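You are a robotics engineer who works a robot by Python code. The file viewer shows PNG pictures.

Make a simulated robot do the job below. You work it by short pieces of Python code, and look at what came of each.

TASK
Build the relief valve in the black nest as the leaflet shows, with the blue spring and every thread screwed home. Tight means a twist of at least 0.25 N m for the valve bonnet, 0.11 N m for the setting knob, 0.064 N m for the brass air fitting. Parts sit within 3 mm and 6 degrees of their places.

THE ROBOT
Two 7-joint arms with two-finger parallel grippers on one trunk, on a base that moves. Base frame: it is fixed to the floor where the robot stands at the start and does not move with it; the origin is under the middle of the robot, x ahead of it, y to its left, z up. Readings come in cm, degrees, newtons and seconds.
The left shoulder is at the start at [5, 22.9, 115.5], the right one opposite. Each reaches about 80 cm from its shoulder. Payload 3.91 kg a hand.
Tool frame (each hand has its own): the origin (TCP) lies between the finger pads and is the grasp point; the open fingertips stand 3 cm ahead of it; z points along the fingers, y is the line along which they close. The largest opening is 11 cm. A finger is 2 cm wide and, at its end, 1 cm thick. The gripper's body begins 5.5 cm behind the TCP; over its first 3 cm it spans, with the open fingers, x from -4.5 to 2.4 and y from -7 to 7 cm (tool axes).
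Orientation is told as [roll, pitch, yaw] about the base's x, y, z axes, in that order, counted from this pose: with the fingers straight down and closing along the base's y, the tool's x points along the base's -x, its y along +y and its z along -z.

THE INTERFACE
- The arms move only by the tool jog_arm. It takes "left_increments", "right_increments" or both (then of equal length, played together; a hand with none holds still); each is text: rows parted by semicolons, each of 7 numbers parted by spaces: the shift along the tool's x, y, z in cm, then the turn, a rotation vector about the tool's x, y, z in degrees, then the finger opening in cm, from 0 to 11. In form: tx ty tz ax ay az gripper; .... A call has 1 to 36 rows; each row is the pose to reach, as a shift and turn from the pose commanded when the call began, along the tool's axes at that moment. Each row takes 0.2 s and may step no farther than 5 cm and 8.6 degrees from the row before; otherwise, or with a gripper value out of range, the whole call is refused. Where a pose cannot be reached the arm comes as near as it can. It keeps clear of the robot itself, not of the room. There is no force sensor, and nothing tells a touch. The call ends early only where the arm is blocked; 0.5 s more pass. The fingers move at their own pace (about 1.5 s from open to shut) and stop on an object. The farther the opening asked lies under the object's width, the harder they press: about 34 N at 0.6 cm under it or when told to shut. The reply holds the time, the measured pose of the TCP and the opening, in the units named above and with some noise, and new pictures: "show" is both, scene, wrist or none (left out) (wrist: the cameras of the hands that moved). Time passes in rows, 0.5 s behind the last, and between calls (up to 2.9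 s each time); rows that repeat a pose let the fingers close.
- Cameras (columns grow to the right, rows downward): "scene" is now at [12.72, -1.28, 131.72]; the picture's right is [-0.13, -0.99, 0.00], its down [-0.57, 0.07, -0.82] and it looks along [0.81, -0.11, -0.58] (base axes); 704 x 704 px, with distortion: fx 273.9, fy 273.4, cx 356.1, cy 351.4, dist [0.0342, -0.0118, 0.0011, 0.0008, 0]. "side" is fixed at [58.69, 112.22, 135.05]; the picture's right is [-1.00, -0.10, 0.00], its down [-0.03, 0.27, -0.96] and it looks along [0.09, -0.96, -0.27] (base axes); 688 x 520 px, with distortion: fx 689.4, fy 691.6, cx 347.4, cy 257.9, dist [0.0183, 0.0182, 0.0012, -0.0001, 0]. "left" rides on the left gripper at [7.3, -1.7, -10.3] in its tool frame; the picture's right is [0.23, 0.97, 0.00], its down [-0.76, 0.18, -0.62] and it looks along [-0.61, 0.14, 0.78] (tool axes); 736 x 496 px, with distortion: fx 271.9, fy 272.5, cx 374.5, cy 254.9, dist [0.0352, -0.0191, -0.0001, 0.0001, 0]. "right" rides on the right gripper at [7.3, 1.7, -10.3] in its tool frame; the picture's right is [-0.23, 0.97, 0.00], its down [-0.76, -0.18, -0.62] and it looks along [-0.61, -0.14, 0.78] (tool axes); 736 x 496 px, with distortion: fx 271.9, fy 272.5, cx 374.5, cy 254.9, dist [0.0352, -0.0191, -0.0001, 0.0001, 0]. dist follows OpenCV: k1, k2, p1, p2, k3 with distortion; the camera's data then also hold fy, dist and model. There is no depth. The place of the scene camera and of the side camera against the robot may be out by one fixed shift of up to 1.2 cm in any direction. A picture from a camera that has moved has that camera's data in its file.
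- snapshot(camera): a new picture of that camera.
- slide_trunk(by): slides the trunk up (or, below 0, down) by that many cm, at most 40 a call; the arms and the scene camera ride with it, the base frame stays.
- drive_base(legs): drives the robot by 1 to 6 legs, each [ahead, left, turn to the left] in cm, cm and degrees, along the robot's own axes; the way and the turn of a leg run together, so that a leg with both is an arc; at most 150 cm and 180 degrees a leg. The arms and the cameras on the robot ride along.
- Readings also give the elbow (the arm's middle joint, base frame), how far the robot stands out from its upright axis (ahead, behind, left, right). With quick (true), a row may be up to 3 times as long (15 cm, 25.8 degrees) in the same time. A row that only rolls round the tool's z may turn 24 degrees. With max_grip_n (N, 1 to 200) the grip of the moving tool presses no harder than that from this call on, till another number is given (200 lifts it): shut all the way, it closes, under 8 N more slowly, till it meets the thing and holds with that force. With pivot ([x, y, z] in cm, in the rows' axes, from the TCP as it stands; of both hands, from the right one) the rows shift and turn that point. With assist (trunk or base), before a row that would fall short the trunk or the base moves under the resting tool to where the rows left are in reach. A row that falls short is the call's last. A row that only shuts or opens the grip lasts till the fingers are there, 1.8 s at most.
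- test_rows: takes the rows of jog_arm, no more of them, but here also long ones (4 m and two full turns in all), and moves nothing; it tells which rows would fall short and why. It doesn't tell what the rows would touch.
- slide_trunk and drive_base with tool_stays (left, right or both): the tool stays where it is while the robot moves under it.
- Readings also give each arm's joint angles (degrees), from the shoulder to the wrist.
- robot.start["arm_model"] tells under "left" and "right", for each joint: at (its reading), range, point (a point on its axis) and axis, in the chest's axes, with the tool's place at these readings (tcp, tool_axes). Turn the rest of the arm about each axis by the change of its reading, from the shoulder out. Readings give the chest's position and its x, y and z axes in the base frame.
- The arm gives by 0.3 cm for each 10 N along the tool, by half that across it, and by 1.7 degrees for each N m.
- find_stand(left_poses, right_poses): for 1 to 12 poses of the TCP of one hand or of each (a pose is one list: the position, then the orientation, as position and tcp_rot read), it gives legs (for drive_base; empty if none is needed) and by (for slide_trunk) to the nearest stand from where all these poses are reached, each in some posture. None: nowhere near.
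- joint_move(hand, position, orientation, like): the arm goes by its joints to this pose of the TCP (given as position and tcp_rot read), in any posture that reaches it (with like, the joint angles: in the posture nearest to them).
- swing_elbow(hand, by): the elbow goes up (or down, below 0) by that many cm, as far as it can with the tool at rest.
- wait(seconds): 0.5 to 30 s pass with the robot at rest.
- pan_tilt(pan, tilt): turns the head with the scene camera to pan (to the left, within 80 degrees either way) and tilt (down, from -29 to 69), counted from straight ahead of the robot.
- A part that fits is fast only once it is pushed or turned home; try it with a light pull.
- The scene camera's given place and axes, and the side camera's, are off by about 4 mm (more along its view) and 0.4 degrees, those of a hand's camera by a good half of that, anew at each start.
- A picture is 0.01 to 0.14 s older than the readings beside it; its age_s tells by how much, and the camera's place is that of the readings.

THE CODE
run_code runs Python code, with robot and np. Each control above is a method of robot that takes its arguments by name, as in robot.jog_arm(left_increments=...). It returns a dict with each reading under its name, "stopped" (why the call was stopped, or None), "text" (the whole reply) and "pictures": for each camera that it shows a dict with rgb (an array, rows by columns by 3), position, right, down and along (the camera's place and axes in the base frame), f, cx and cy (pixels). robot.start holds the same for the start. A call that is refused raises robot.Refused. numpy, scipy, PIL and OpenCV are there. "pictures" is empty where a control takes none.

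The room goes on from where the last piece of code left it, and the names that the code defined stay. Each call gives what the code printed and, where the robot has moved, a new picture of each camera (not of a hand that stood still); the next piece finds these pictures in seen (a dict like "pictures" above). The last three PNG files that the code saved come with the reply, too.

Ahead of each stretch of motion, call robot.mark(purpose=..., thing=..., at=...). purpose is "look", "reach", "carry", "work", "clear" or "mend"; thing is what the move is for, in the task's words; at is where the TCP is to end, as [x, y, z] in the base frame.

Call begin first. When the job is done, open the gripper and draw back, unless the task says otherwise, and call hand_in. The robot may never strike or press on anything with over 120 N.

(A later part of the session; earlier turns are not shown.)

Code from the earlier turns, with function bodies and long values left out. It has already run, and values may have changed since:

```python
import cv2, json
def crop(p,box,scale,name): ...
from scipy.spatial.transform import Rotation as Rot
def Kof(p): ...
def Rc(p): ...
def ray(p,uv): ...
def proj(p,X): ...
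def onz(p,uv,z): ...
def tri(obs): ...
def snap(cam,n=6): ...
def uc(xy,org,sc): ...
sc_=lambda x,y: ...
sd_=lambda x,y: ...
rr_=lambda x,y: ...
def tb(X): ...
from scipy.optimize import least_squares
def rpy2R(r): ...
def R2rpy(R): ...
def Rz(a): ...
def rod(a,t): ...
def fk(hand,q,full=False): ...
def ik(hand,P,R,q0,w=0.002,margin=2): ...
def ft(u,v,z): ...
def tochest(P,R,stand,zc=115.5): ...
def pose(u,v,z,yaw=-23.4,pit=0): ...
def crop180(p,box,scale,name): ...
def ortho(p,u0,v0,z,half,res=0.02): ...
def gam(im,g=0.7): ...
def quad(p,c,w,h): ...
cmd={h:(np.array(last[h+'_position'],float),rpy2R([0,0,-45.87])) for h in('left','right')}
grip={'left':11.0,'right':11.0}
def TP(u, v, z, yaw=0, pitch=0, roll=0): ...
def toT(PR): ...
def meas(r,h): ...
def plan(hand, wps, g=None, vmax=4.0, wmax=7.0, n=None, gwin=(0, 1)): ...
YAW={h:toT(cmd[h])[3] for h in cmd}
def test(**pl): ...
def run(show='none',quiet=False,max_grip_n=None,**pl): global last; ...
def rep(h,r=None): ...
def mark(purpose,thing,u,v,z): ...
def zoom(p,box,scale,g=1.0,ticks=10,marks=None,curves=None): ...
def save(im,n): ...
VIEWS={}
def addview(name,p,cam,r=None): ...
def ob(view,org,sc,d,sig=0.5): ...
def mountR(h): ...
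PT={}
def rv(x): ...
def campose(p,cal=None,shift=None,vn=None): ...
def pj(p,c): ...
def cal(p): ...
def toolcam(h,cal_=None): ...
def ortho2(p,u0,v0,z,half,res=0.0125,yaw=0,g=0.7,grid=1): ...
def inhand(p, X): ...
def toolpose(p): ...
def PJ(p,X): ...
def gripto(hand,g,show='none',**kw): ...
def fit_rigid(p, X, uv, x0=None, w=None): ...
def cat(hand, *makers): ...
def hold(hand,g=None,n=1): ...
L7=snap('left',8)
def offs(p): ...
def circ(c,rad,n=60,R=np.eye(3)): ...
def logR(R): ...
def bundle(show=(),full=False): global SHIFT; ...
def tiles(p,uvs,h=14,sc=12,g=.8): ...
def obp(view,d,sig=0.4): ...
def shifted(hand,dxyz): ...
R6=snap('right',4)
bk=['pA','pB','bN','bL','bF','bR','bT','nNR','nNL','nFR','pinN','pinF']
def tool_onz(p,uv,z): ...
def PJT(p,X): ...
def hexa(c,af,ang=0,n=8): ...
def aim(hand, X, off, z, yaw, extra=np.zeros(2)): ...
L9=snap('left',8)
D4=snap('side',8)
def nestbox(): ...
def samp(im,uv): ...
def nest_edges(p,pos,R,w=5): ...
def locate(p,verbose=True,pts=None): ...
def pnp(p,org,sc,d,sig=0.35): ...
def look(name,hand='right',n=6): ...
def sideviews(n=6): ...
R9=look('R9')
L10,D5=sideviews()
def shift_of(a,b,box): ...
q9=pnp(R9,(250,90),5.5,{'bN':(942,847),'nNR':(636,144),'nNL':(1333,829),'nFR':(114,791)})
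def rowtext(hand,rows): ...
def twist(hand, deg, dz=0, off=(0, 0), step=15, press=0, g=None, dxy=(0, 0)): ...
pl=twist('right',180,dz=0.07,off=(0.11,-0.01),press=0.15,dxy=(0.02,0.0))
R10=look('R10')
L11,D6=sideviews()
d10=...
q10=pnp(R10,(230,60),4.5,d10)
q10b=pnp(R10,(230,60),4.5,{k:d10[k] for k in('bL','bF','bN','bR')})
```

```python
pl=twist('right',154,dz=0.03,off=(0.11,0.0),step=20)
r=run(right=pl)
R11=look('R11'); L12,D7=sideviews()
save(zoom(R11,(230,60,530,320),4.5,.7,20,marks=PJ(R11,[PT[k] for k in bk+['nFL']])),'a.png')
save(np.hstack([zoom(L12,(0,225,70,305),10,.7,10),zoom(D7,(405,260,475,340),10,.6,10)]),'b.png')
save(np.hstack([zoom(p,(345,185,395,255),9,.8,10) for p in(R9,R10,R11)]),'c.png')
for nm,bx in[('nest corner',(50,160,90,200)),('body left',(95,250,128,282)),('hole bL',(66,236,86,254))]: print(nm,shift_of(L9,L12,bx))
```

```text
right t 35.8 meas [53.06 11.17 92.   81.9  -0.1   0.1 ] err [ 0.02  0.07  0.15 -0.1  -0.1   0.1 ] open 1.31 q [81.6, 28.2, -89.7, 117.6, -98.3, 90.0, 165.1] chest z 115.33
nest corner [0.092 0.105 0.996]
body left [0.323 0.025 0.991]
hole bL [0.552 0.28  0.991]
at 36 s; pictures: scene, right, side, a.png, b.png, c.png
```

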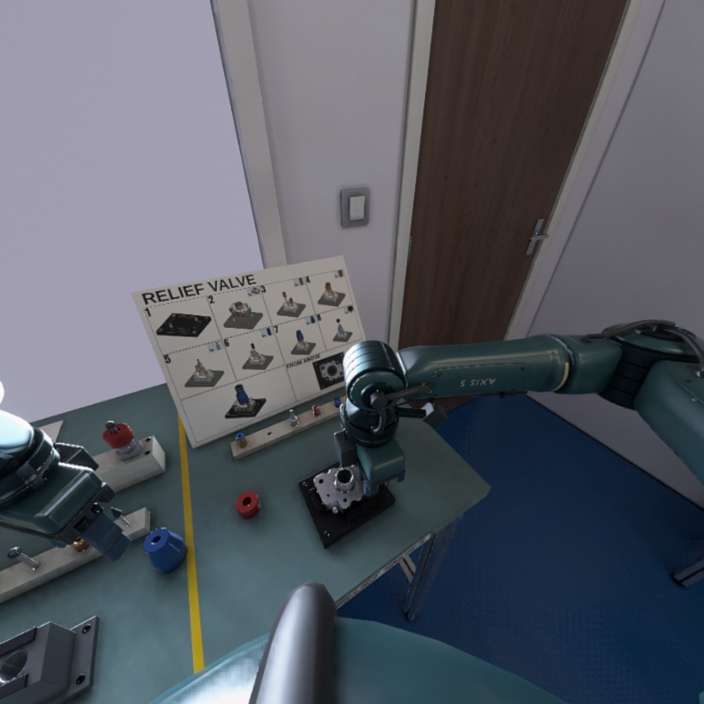

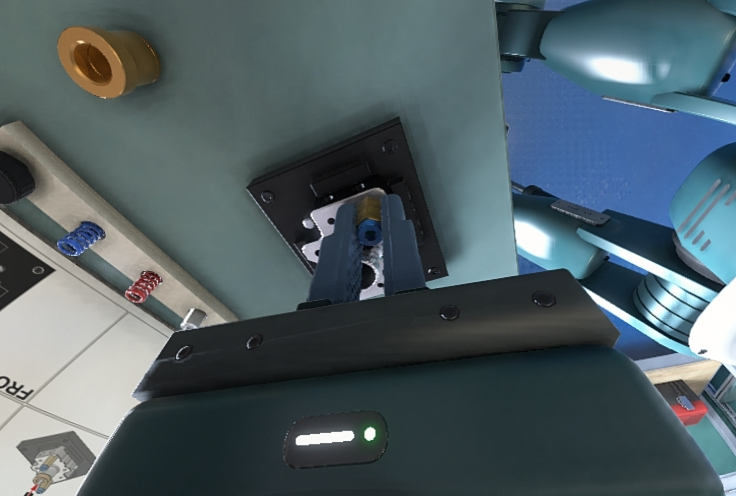

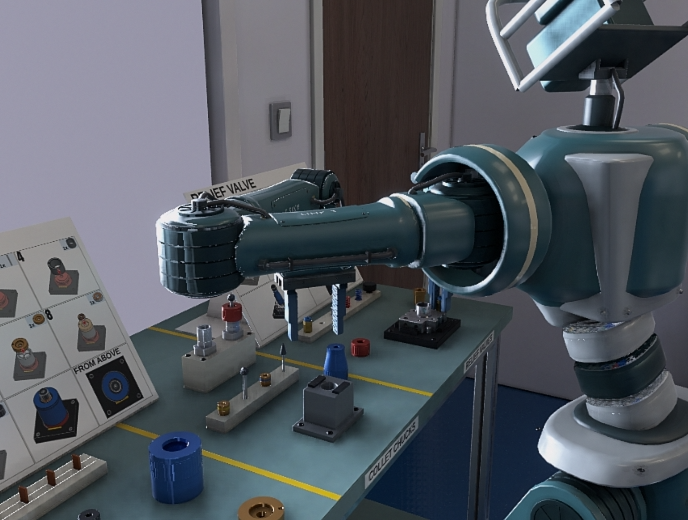

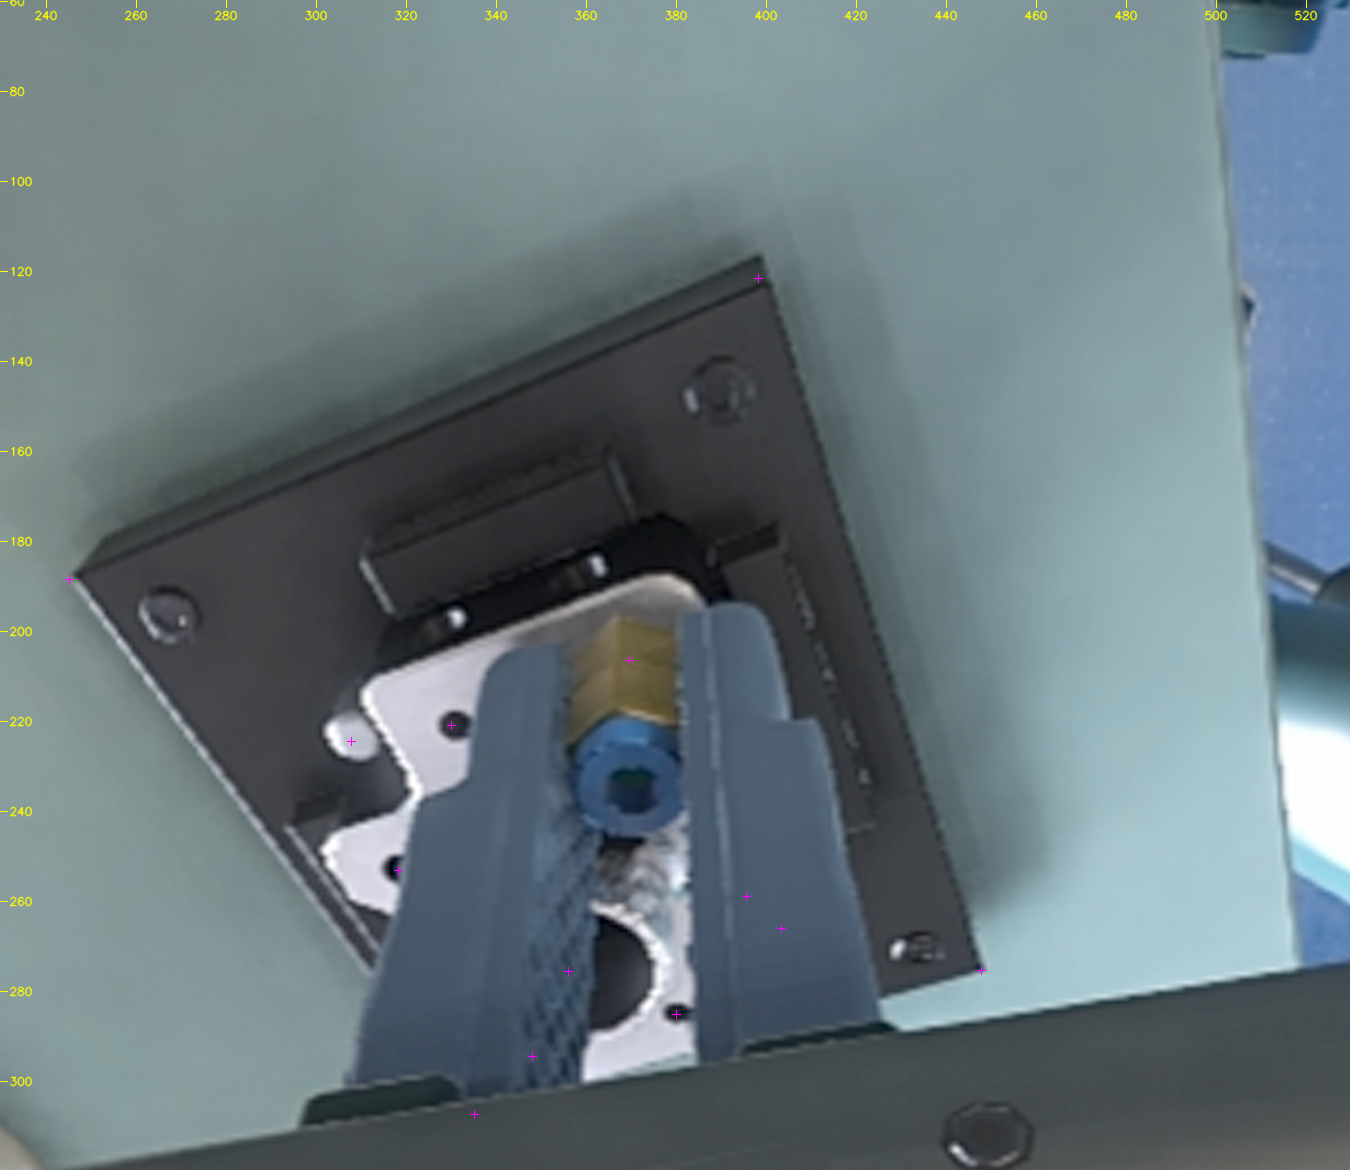

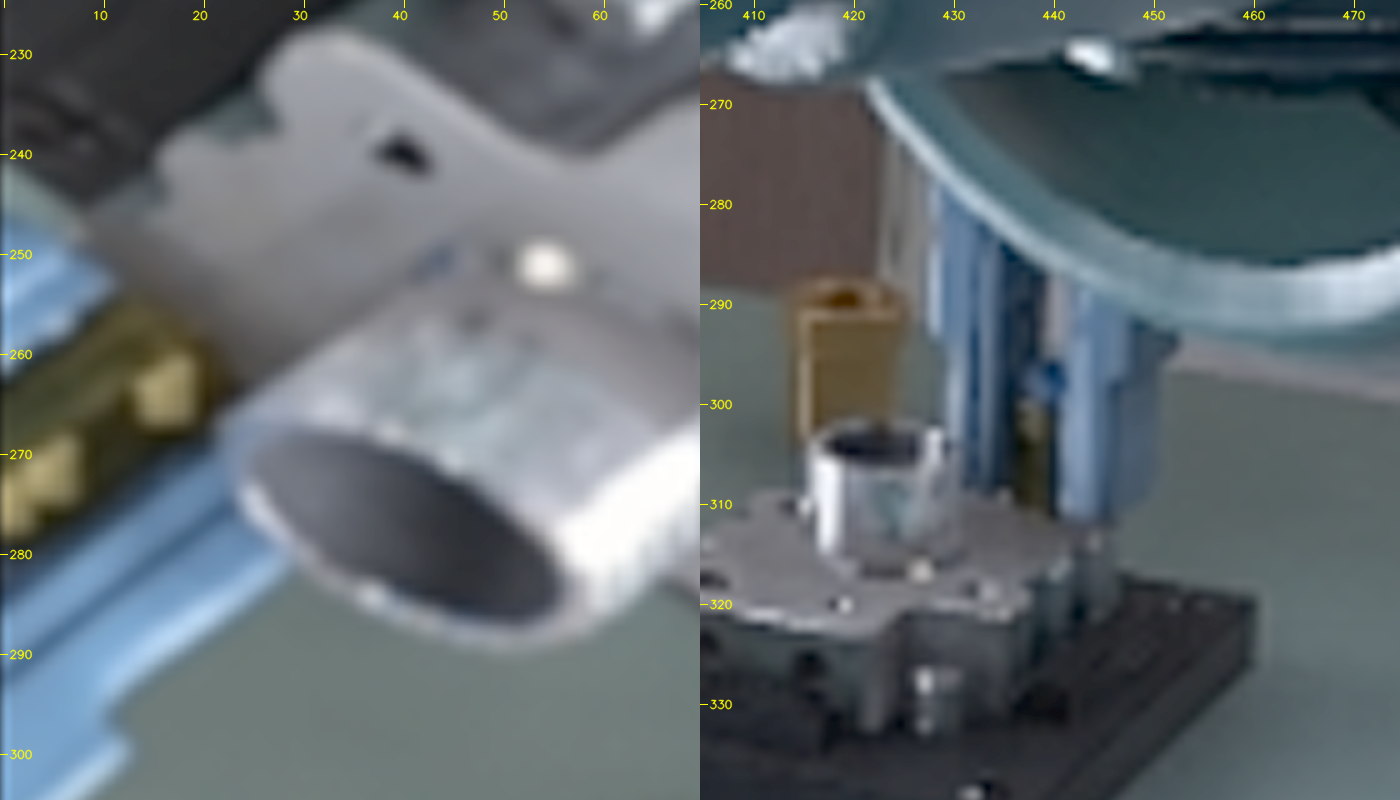

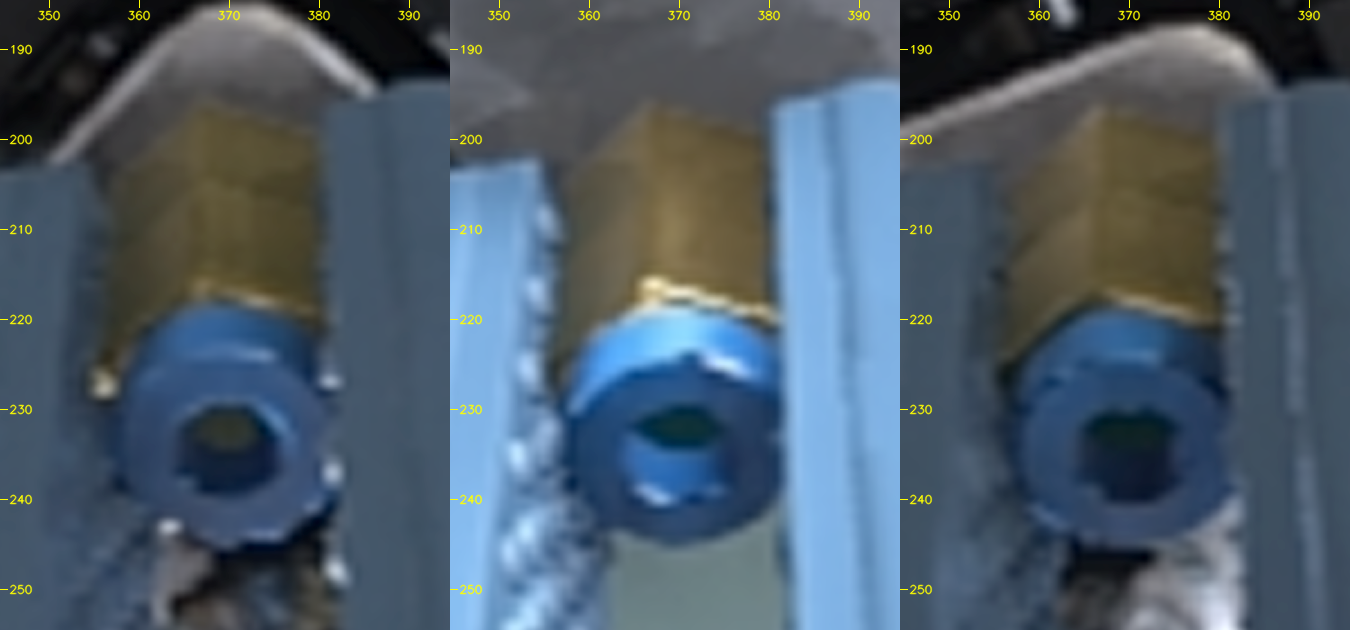

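```python
d11={'nNR':(769,285),'nFR':(73,575),'nNL':(985,970),'bR':(455,724),'bL':(677,1012)}
q11=pnp(R11,(230,60),4.5,d11); print(inhand(q11,PT['pA']))
# recalibrate with the turned views (nest points only; the body may have shifted in its rails)
for p,org,sc,d in[(R9,(250,90),5.5,{'nNR':(636,144),'nNL':(1333,829),'nFR':(114,791)}),(R10,(230,60),4.5,{k:d10[k] for k in('nFR','pinN','pinF')}),(R11,(230,60),4.5,{k:d11[k] for k in('nNR','nFR','nNL')})]:
    pp=dict(p);pp['cmd1']=pp.pop('cmd');VIEWS[p['name']]=pp;ob(p['name'],org,sc,d,0.35)
ob('R10',(195,0),8,{'nNL':(106,971)},0.35)
ob('R10',(230,60),4.5,{k:d10[k] for k in('bL','bF','bN','bR','bT')},0.5); ob('R10',(195,0),8,{'pB':(1086,344)},0.5)
ob('R11',(230,60),4.5,{k:d11[k] for k in('bR','bL')},0.6)
obp('R10',{'seat':(599.5,213.3)},0.8); obp('R11',{'seat':(91.5,62.5)},1.0)
bundle(('pA','pB','bT','seat'),True)
for v in('R8','R9','R10','R11'): print(v,toT(toolpose(VIEWS[v])),inhand(VIEWS[v],PT['pA']))
print(inhand(R6,PT['fit2']))
```

```text
pnp res [-0.9 -1.5  0.1  0.4 -0.5 -0.   0.3 -0.1  0.4  0.4] tool [53.073 11.053 92.075 81.8   -0.069 -0.034] vs cmd [ 0.039 -0.051  0.225 -0.2   -0.069 -0.034]
[ 0.106 -0.013  3.849]
chi2 350.0 dof 497
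left [-0.145  0.045 -0.109 -0.03   0.089  0.061] +- [0.035 0.041 0.054 0.087 0.066 0.062] bias [-0.062  0.067 -0.018 -0.008  0.076  0.001]
right [ 0.145 -0.222 -0.298 -0.098  0.094  0.117] +- [0.023 0.03  0.051 0.071 0.056 0.062] bias [ 0.02   0.069 -0.007 -0.002  0.029 -0.014]
L2 [-0.06   0.115 -0.022 -0.258  0.172  0.155]
L3 [-0.07  -0.011  0.017 -0.011  0.019  0.002]
L5 [-0.131 -0.    -0.062 -0.068  0.092 -0.028]
L6 [-0.107  0.011  0.173  0.06   0.074 -0.109]
L7 [-0.094  0.046 -0.033  0.098 -0.038 -0.122]
R3 [ 0.03   0.051 -0.017 -0.091  0.007  0.033]
R4 [ 0.003  0.068  0.108  0.07   0.069 -0.043]
R5 [-0.06   0.06  -0.059 -0.051  0.098 -0.022]
R6 [-0.014  0.117 -0.027  0.001  0.     0.048]
L8 [-0.088  0.041 -0.038  0.138 -0.027 -0.105]
pA [53.03  10.959 88.26 ] +- [0.026 0.024 0.054]
pB [57.351 17.191 88.259] +- [0.027 0.025 0.054]
bT [55.186 14.087 90.159] +- [0.026 0.024 0.06 ]
seat [61.823  0.25  87.879] +- [0.034 0.041 0.069]
[('S1', 'nNL', array([-0.3, -1.3])), ('D', 'rackL', array([-1.3, -0. ])), ('L1', 'nFL', array([-2.1,  1.5])), ('L1', 'airBR', array([ 1.9, -0.3])), ('L5', 'pinN', array([-1.6,  0.5])), ('L7', 'nut', array([-1.1,  0.9])), ('left', '[ 1.  -5.5  3. ]', array([ 0.9, -0.9])), ('left', '[-1.  -5.5  3. ]', array([0.8, 1. ])), ('left', '[1.  5.5 3. ]', array([-0.6, -1.1])), ('left', '[-1.   5.5  3. ]', array([-1.3,  1.4])), ('right', '[-1.  -1.5  3. ]', array([0.8, 1.2])), ('right', '[1.  1.2 3. ]', array([-1.5, -0.2])), ('right', '[-1.  -1.2  3. ]', array([1.4, 1.9]))]
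R8 [53.106 10.905 92.88  56.01  -0.111  0.   ] [0.007 0.093 4.62 ]
R9 [53.079 11.064 92.09  55.977 -0.046 -0.001] [ 0.118 -0.018  3.83 ]
R10 [  52.934   10.887   92.092 -124.053   -0.293    0.055] [0.133 0.036 3.832]
R11 [53.043 11.069 92.067 81.8   -0.057 -0.045] [0.115 0.001 3.806]
[ 0.107 -0.031  0.979]
at 36 s; pictures: none, as the robot has not moved
```

```python
def rewind(hand,C,z_end,deg,gopen,lift,step=22,z0=None,gend=None):
    # open, wind the wrist back about the part's axis (bench u,v in C), end at z_end
    q=toT(cmd[hand]);y0=YAW[hand];rows=[]
    z0=q[2] if z0 is None else z0
    rows.append((*TP(q[0],q[1],z0,y0),grip[hand]))
    rows.append((*TP(q[0],q[1],z0,y0),gopen))
    N=int(np.ceil(deg/step))+1; w=np.ones(N);w[0]=w[-1]=.5;s=np.cumsum(w)/w.sum()
    if lift: rows.append((*TP(C[0],C[1],z0+lift*.9,y0),gopen))
    for i,x in enumerate(s):
        z=(z0+lift) if lift else z0+(z_end-z0)*x
        rows.append((*TP(C[0],C[1],z,y0+deg*x),gopen))
    if lift:
        rows.append((*TP(C[0],C[1],z_end+lift*.4,y0+deg),gopen)); rows.append((*TP(C[0],C[1],z_end,y0+deg),gopen if gend is None else gend))
    return dict(rows=rows,yaw=y0+deg)
P,R=cmd['right']; CA=tb(P+R@np.array([0.11,0,0]))[:2]; print(CA,tb(PT['pA']))
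pl=rewind('right',CA,92.05,300,2.3,1.4,z0=92.05,step=20)
mark('work','brass air fitting',CA[0],CA[1],92.05)
r=run(right=pl)
R12=look('R12'); L13,D8=sideviews()
save(zoom(R12,(230,60,530,320),4.5,.7,20,marks=PJ(R12,[PT[k] for k in bk+['nFL']])),'a.png')
save(np.hstack([zoom(L13,(0,225,70,305),10,.7,10),zoom(D8,(405,260,475,340),10,.6,10)]),'b.png')
save(np.hstack([zoom(p,(340,180,400,255),11,.8,10) for p in(R11,R12)]),'c.png')
```

```text
[53.019 10.995] [53.03  10.959 88.26 ]
right t 40.6 meas [53.09 10.98 92.13 21.9  -0.2   0.1 ] err [ 0.07 -0.02  0.08 -0.1  -0.2   0.1 ] open 2.35 q [89.4, 28.3, -97.1, 118.0, -94.1, 83.5, -134.4] chest z 115.02
at 41 s; pictures: scene, right, side, a.png, b.png, c.png
```

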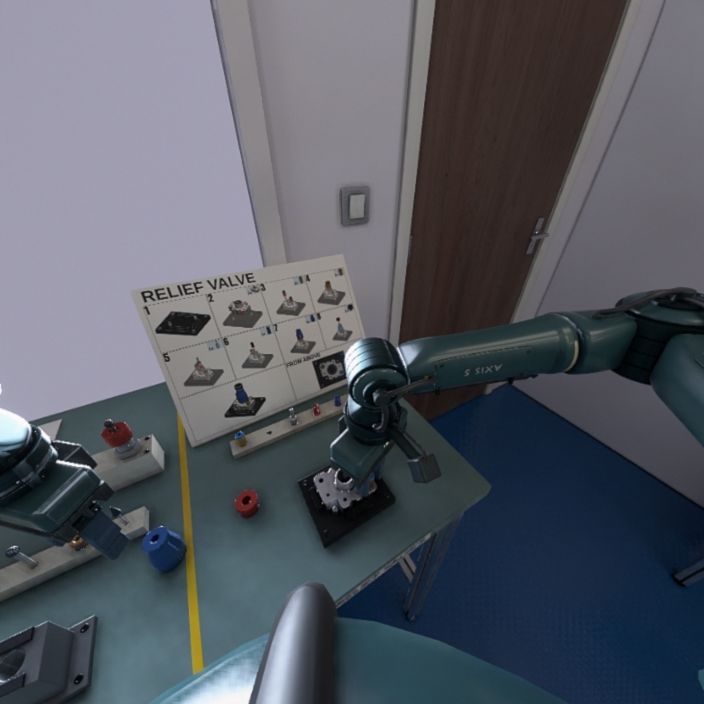

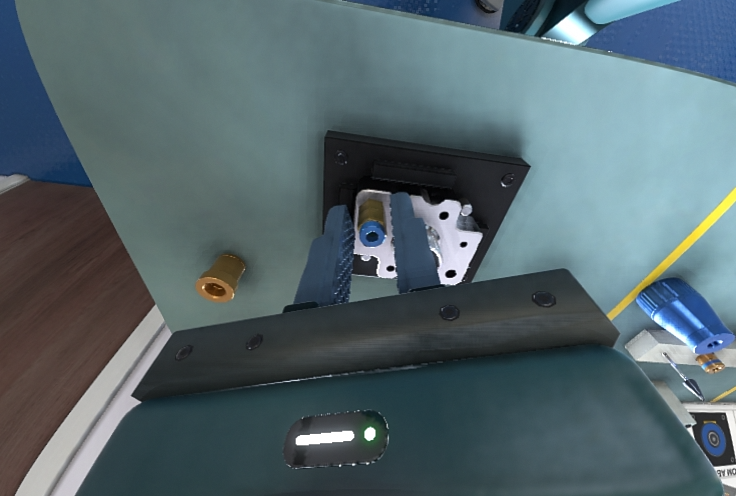

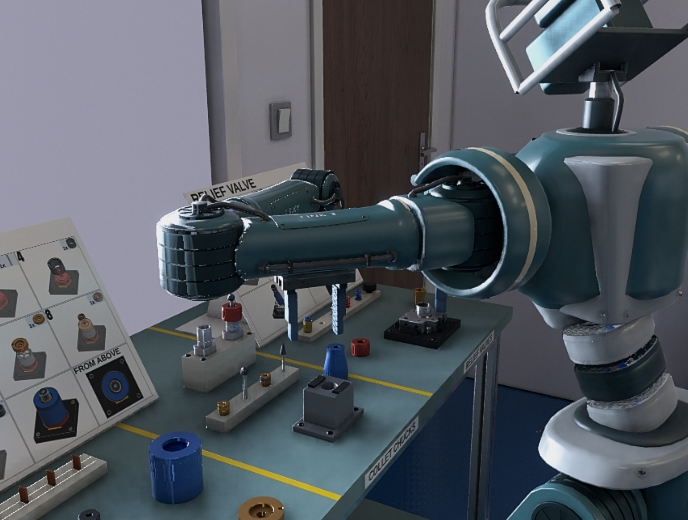

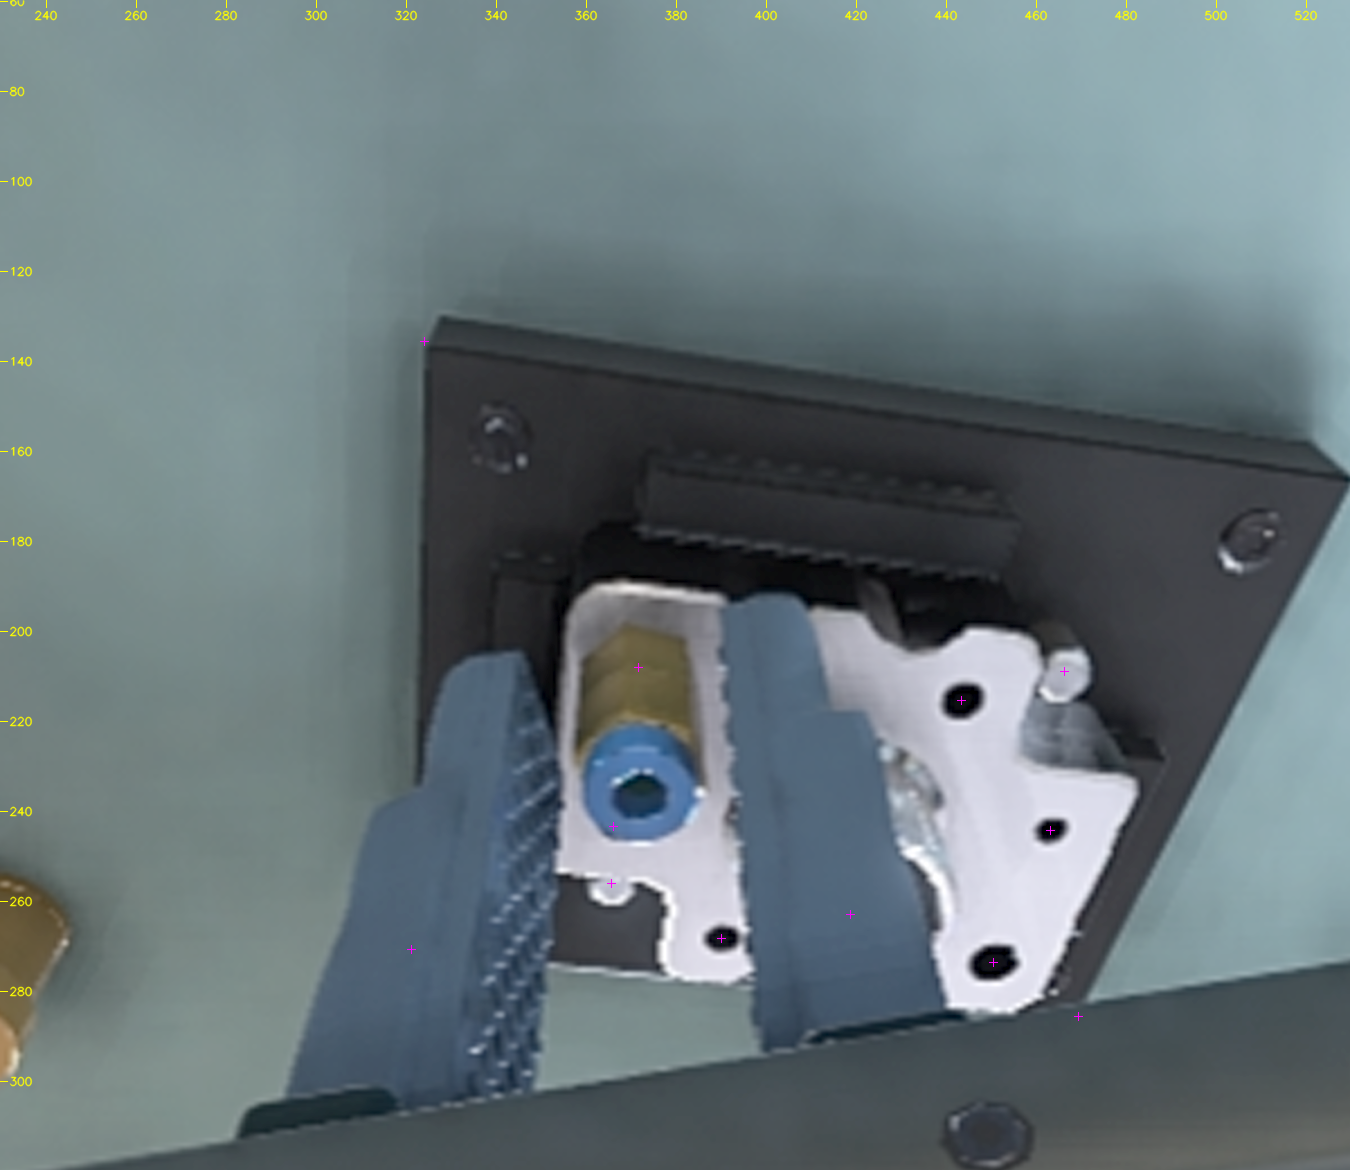

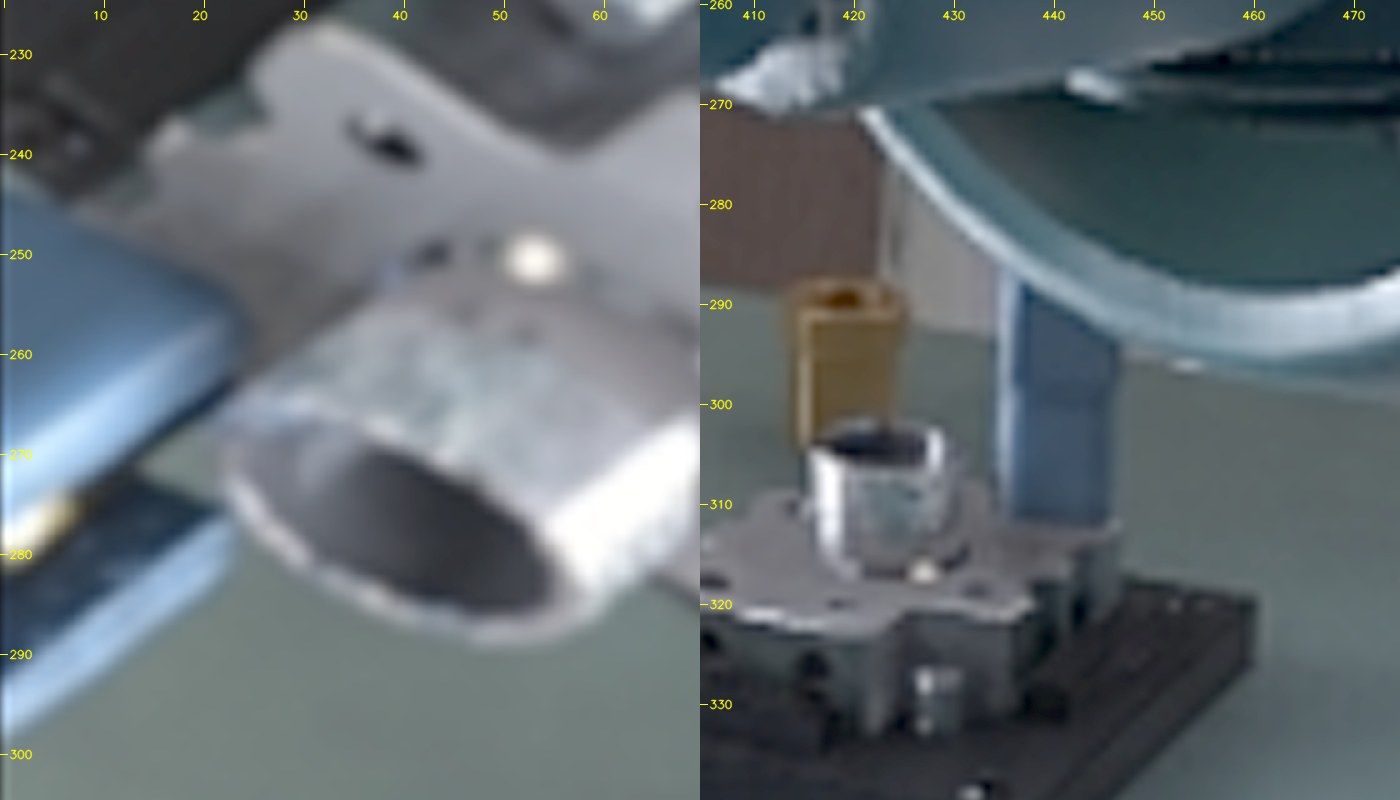

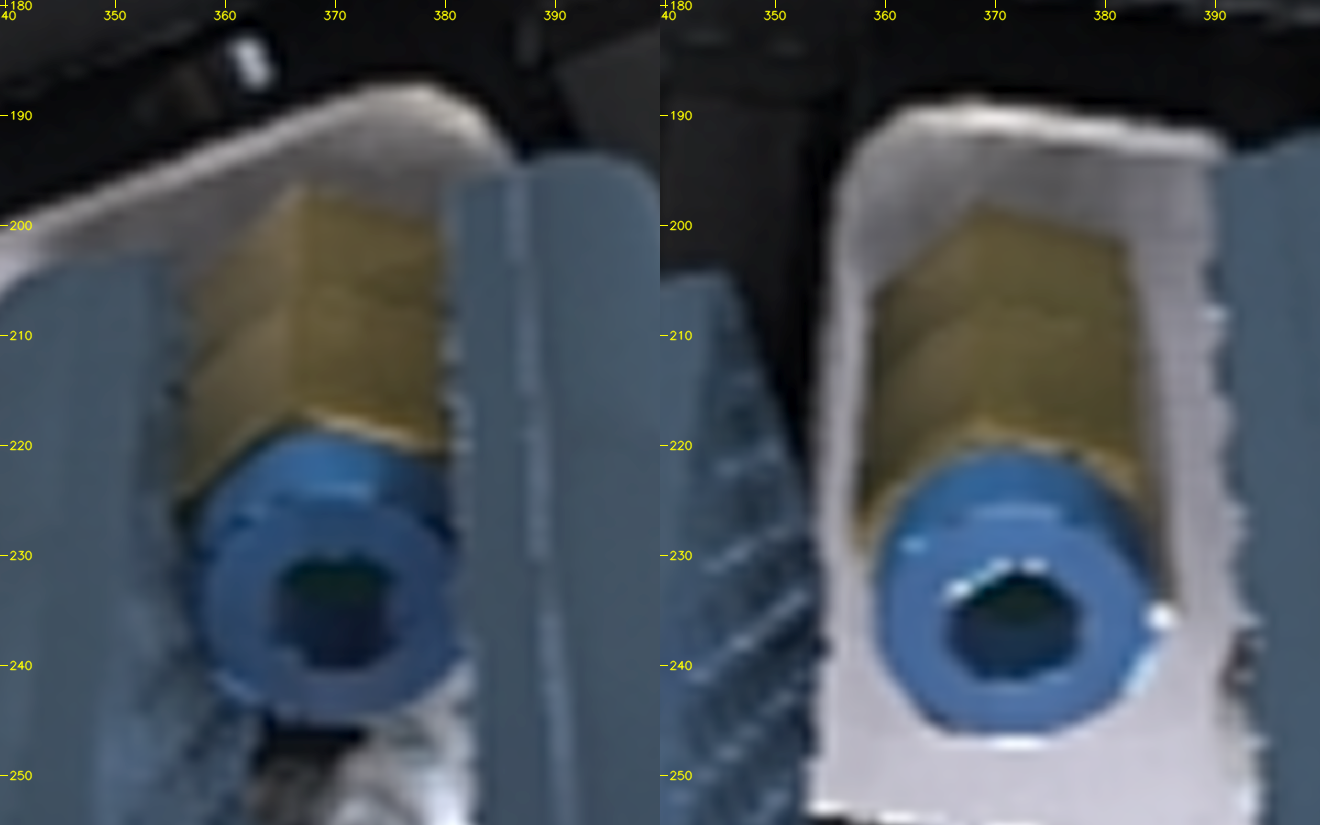

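```python
def height_on_axis(q,uv,X):
    # height at which the vertical through X meets the pixel
    s=least_squares(lambda z:PJ(q,[X[0],X[1],z[0]])[0]-np.array(uv),[X[2]+1]); return round(s.x[0],3),s.fun.round(1)
q12=pnp(R12,(230,60),4.5,{'bN':(963,701),'bL':(1051,830),'pB':(993,962),'bF':(721,938),'nNR':(427,347),'nNL':(1351,479)})
top=(uc((1013-660,626),(340,180),11)); print(top,height_on_axis(q12,top,PT['pA']),PT['pA'][2],'rack',PT['fit2'][2]-PT['rackL'][2],inhand(q12,PT['pA']))
ih=inhand(q12,PT['pA'])
q=shifted('right',[ih[0],ih[1]+0.02,0])
pl=cat('right',lambda:dict(rows=[(*TP(*q),1.9)],yaw=q[3]),lambda:hold('right',0.0))
r=run(right=pl)
R13=look('R13')
pl=twist('right',150,dz=0.04,off=(0.0,0.0),step=20,press=0.15)
r=run(right=pl)
R14=look('R14')
save(zoom(R14,(200,0,530,300),4.2,.7,20,marks=PJ(R14,[PT[k] for k in bk+['nFL']])),'a.png')
save(np.hstack([zoom(p,(340,180,400,255),11,.8,10) for p in(R13,R14)]),'c.png')
```

```text
pnp res [-0.4  0.2 -0.3  0.3 -0.1  0.   0.3  0.1  0.3 -0.4  0.1 -0.4] tool [52.986 10.913 92.113 21.807 -0.2    0.098] vs cmd [-0.033 -0.083  0.063 -0.193 -0.2    0.098]
(371.6363636363636, 236.45454545454544) (np.float64(91.129), array([0.1, 0. ])) 88.26017541702606 rack 2.6786025815410994 [-0.045  0.02   3.853]
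right t 41.7 meas [53.01 11.01 92.06 21.9  -0.2   0.1 ] err [-0.04 -0.04  0.01 -0.1  -0.2   0.1 ] open 1.35 q [89.3, 28.0, -97.1, 117.8, -94.1, 83.6, -134.3] chest z 115.02
right t 43.9 meas [  52.94   10.83   92.04 -128.     -0.3    -0.1 ] err [-0.1  -0.22  0.18  0.   -0.3  -0.1 ] open 1.33 q [86.6, 28.4, -93.4, 117.9, -94.9, 87.3, 15.4] chest z 114.56
at 44 s; pictures: scene, right, side, a.png, c.png
```

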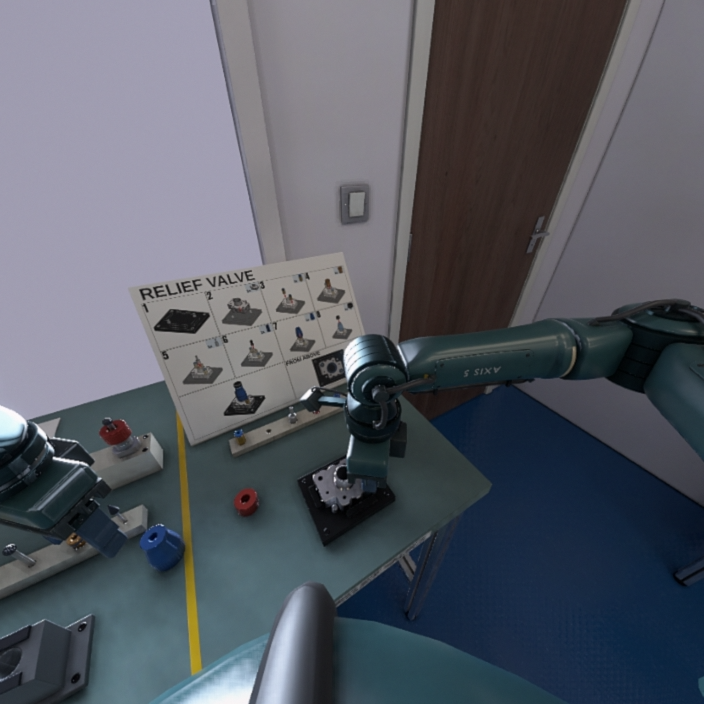

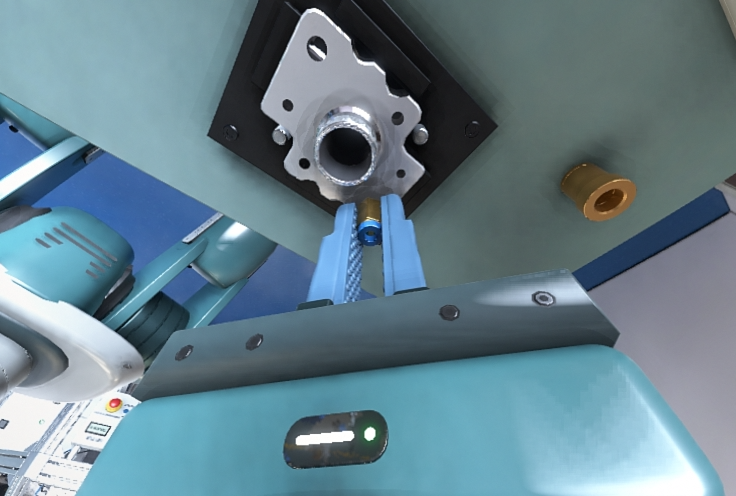

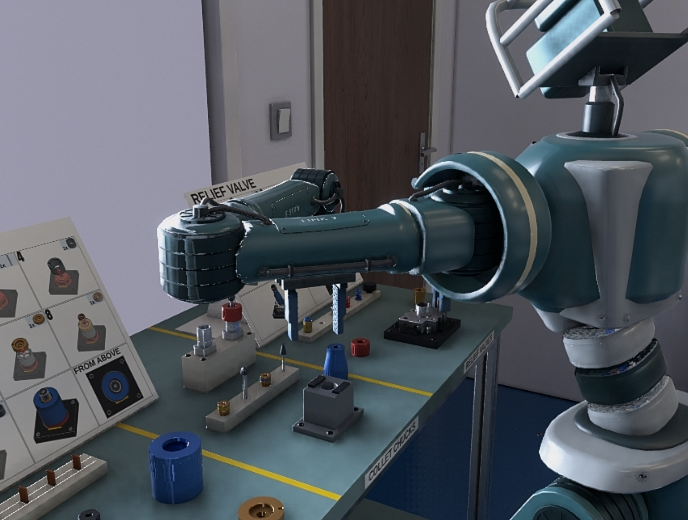

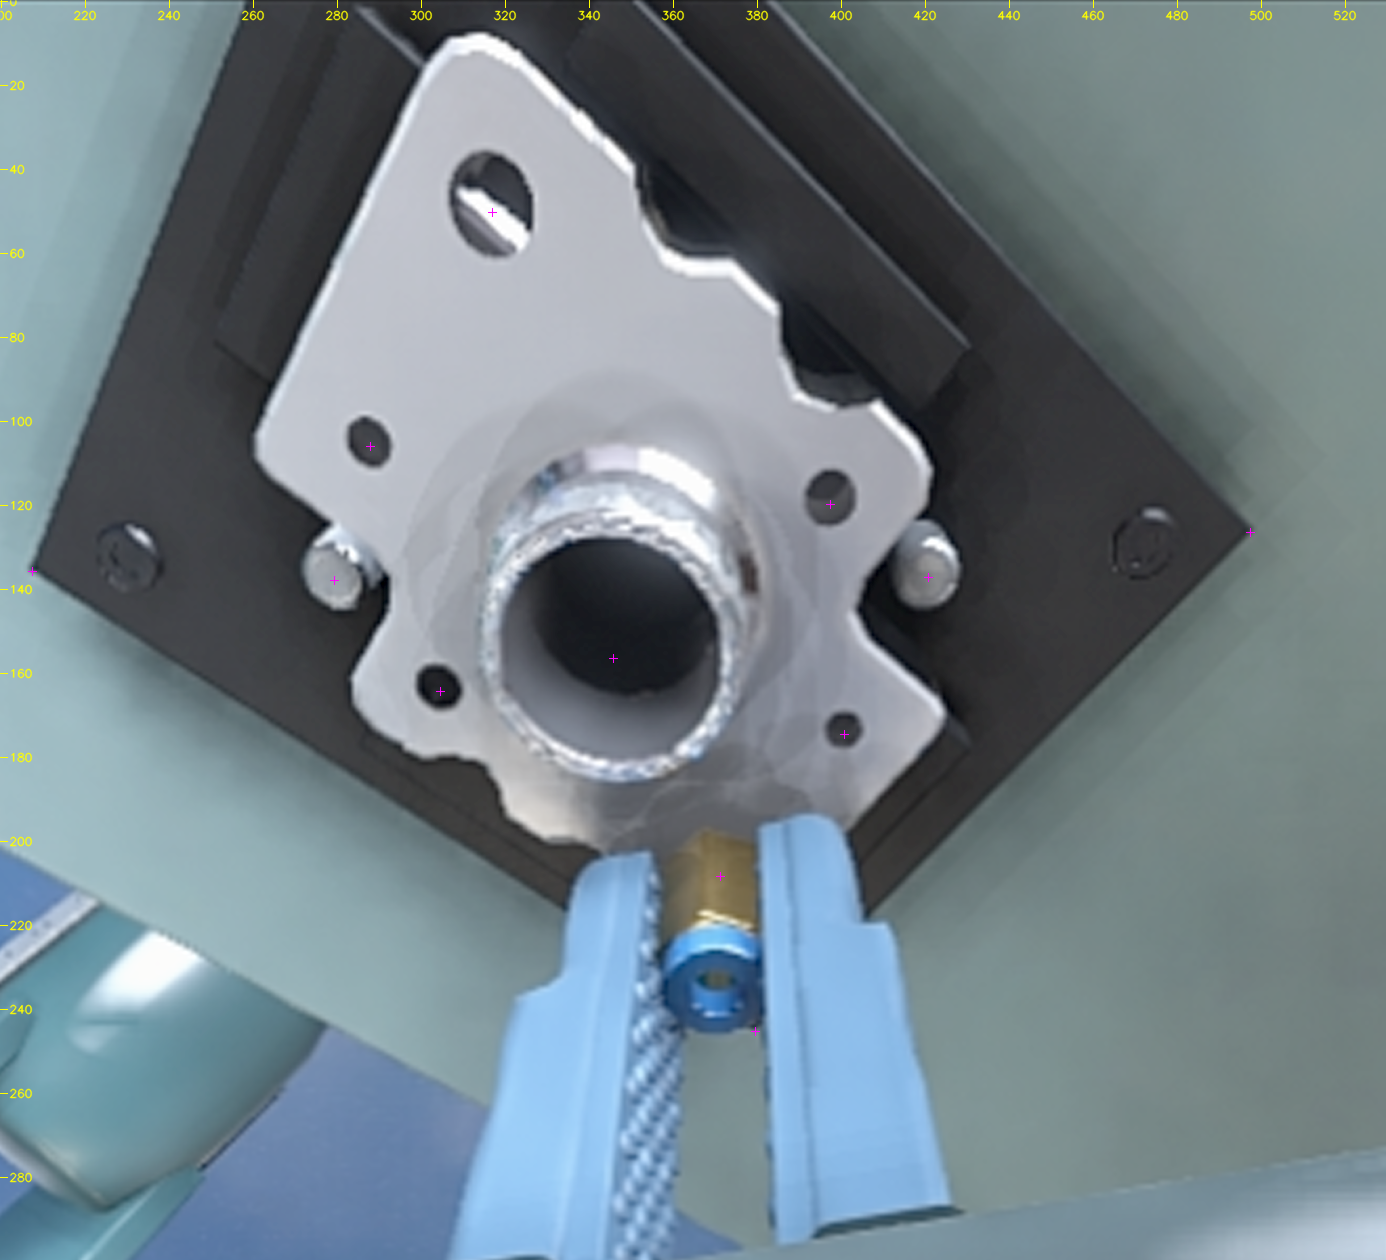

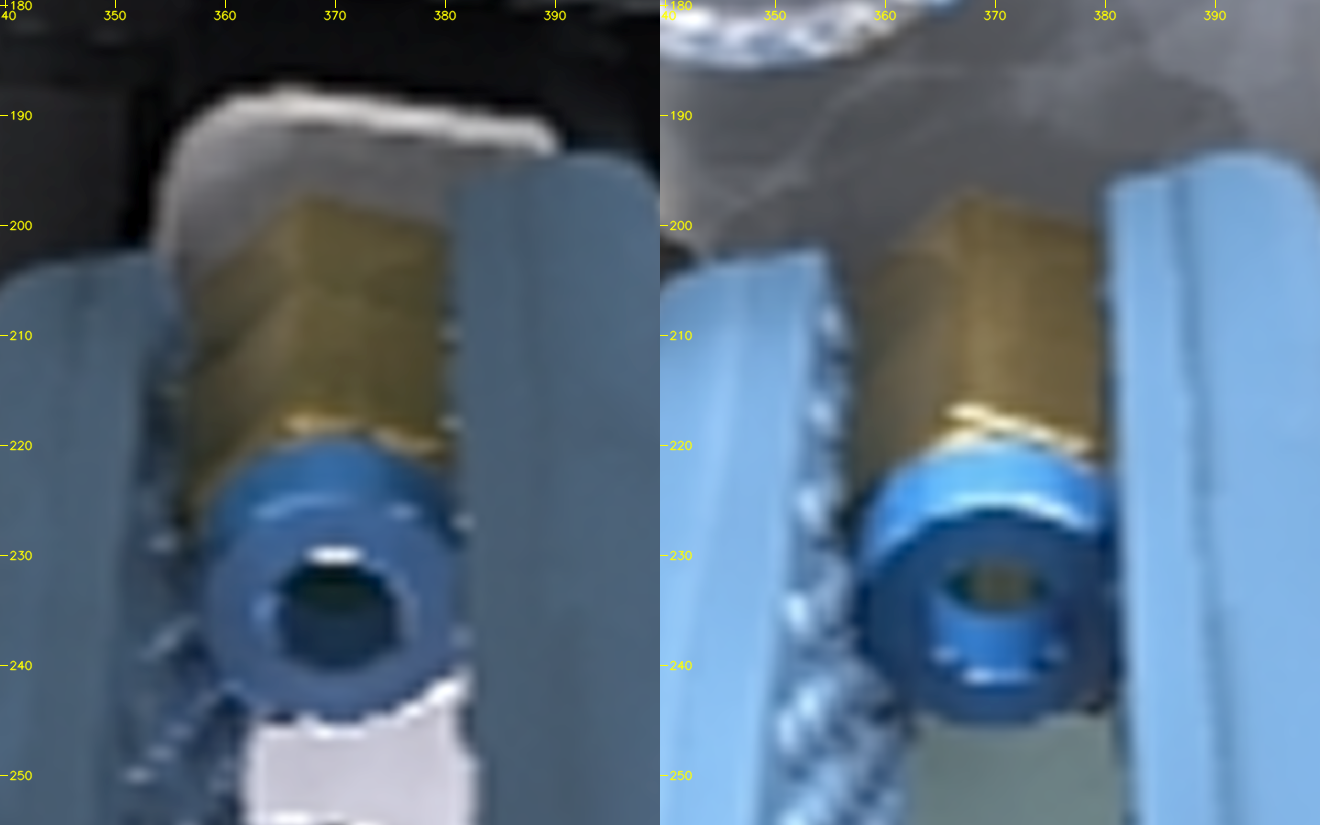

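```python
d14={'bL':(368,441),'bF':(831,497),'bN':(438,686),'bR':(843,729),'pB':(491,204),'nFR':(1251,529),'nNL':(29,568),'bT':(611,650)}
q14=pnp(R14,(200,0),4.2,d14); print(inhand(q14,PT['pA']),height_on_axis(q14,uc((990-660,617),(340,180),11),PT['pA']))
d10p={k:uc(d10[k],(230,60),4.5) for k in('bL','bF','bN','bR','nFR','bT')};d10p['pB']=uc((1086,344),(195,0),8);d10p['nNL']=uc((106,971),(195,0),8)
q10=pnp(R10,None,None,d10p); print(inhand(q10,PT['pA']),height_on_axis(q10,uc((679-450,450),(345,185),9),PT['pA']))
```

```text
pnp res [ 0.  -0.2 -0.3  0.3  0.1 -0.1  0.1  0.2 -0.1 -0.  -0.  -0.3  0.1 -0.6  0.   0.7] tool [  52.988   10.889   91.997 -128.067   -0.268    0.014] vs cmd [-0.057 -0.16   0.137 -0.067 -0.268  0.014]
[ 0.098 -0.011  3.736] (np.float64(91.126), array([0.8, 0. ]))
pnp res [-0.1  0.1 -0.  -0.1  0.3  0.1  0.6 -0.1 -0.3 -0.1  0.3  0.6 -0.7 -0.  -0.  -0.4] tool [  52.938   10.88    92.092 -124.051   -0.295    0.051] vs cmd [-0.019 -0.024  0.212 -0.051 -0.295  0.051]
[0.136 0.029 3.831] (np.float64(91.191), array([1., 0.]))
at 44 s; pictures: none, as the robot has not moved
```

```python
def screw(hand,segs,pitch,off=(0,0),press=0,w0=1.35,thr=0.06,tag='s'):
    out=[]
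    for i,dg in enumerate(segs):
        r=run(**{hand:twist(hand,dg,dz=pitch*dg/360,off=off,step=20,press=press if i==0 else 0)})
        p=look(tag+str(i),hand,4); out.append(p)
        if r['stopped'] or r[hand+'_opening']>w0+thr: print('slip/stop'); return out,True
    return out,False
o1,sl=screw('right',[150],0.09,off=(0.06,0))
assert not sl
P,R=cmd['right']; CA=tb(P+R@np.array([0.06,0,0]))[:2]; print(CA)
pl=cat('right',lambda:rewind('right',CA,91.95,300,2.3,1.45,z0=91.95,step=20,gend=2.0),lambda:hold('right',0.0))
r=run(right=pl); Rg=look('Rg')
o2,sl=screw('right',[140,80,80],0.09,press=0.12)
save(np.hstack([zoom(p,(345,185,395,250),6,.8,10) for p in o1+[Rg]+o2]),'c.png')
R15=o2[-1]
save(zoom(R15,(200,0,530,320),4,.7,20,marks=PJ(R15,[PT[k] for k in bk+['nFL']])),'a.png')
```

```text
right t 46.0 meas [52.96 11.03 91.91 81.8   0.1   0.2 ] err [-0.13 -0.13  0.09 -0.2   0.1   0.2 ] open 1.35 q [81.4, 28.0, -87.7, 117.6, -97.3, 92.2, 165.0] chest z 114.19
[53.082 11.096]
right t 51.4 meas [53.16 10.95 91.82 22.   -0.1  -0.1 ] err [ 0.08 -0.14 -0.13  0.   -0.1  -0.1 ] open 1.35 q [87.0, 27.9, -94.4, 117.5, -95.2, 86.2, -134.6] chest z 114.71
right t 53.4 meas [  52.83   10.77   91.94 -118.     -0.4     0.1 ] err [-0.25 -0.33  0.14  0.   -0.4   0.1 ] open 1.35 q [82.8, 28.5, -89.8, 117.9, -97.1, 90.7, 4.8] chest z 114.67
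right t 54.8 meas [ 52.82  11.    91.86 162.1   -0.3    0.  ] err [-0.27 -0.1   0.08  0.1  -0.3   0.  ] open 1.35 q [80.5, 28.2, -87.5, 118.0, -98.0, 92.4, 84.9] chest z 114.65
right t 56.1 meas [53.08 11.12 91.68 81.8  -0.    0.1 ] err [-0.    0.03 -0.08 -0.2  -0.    0.1 ] open 1.35 q [75.9, 27.7, -82.7, 117.6, -100.7, 96.3, 164.3] chest z 114.57
at 56 s; pictures: scene, right, side, c.png, a.png
```

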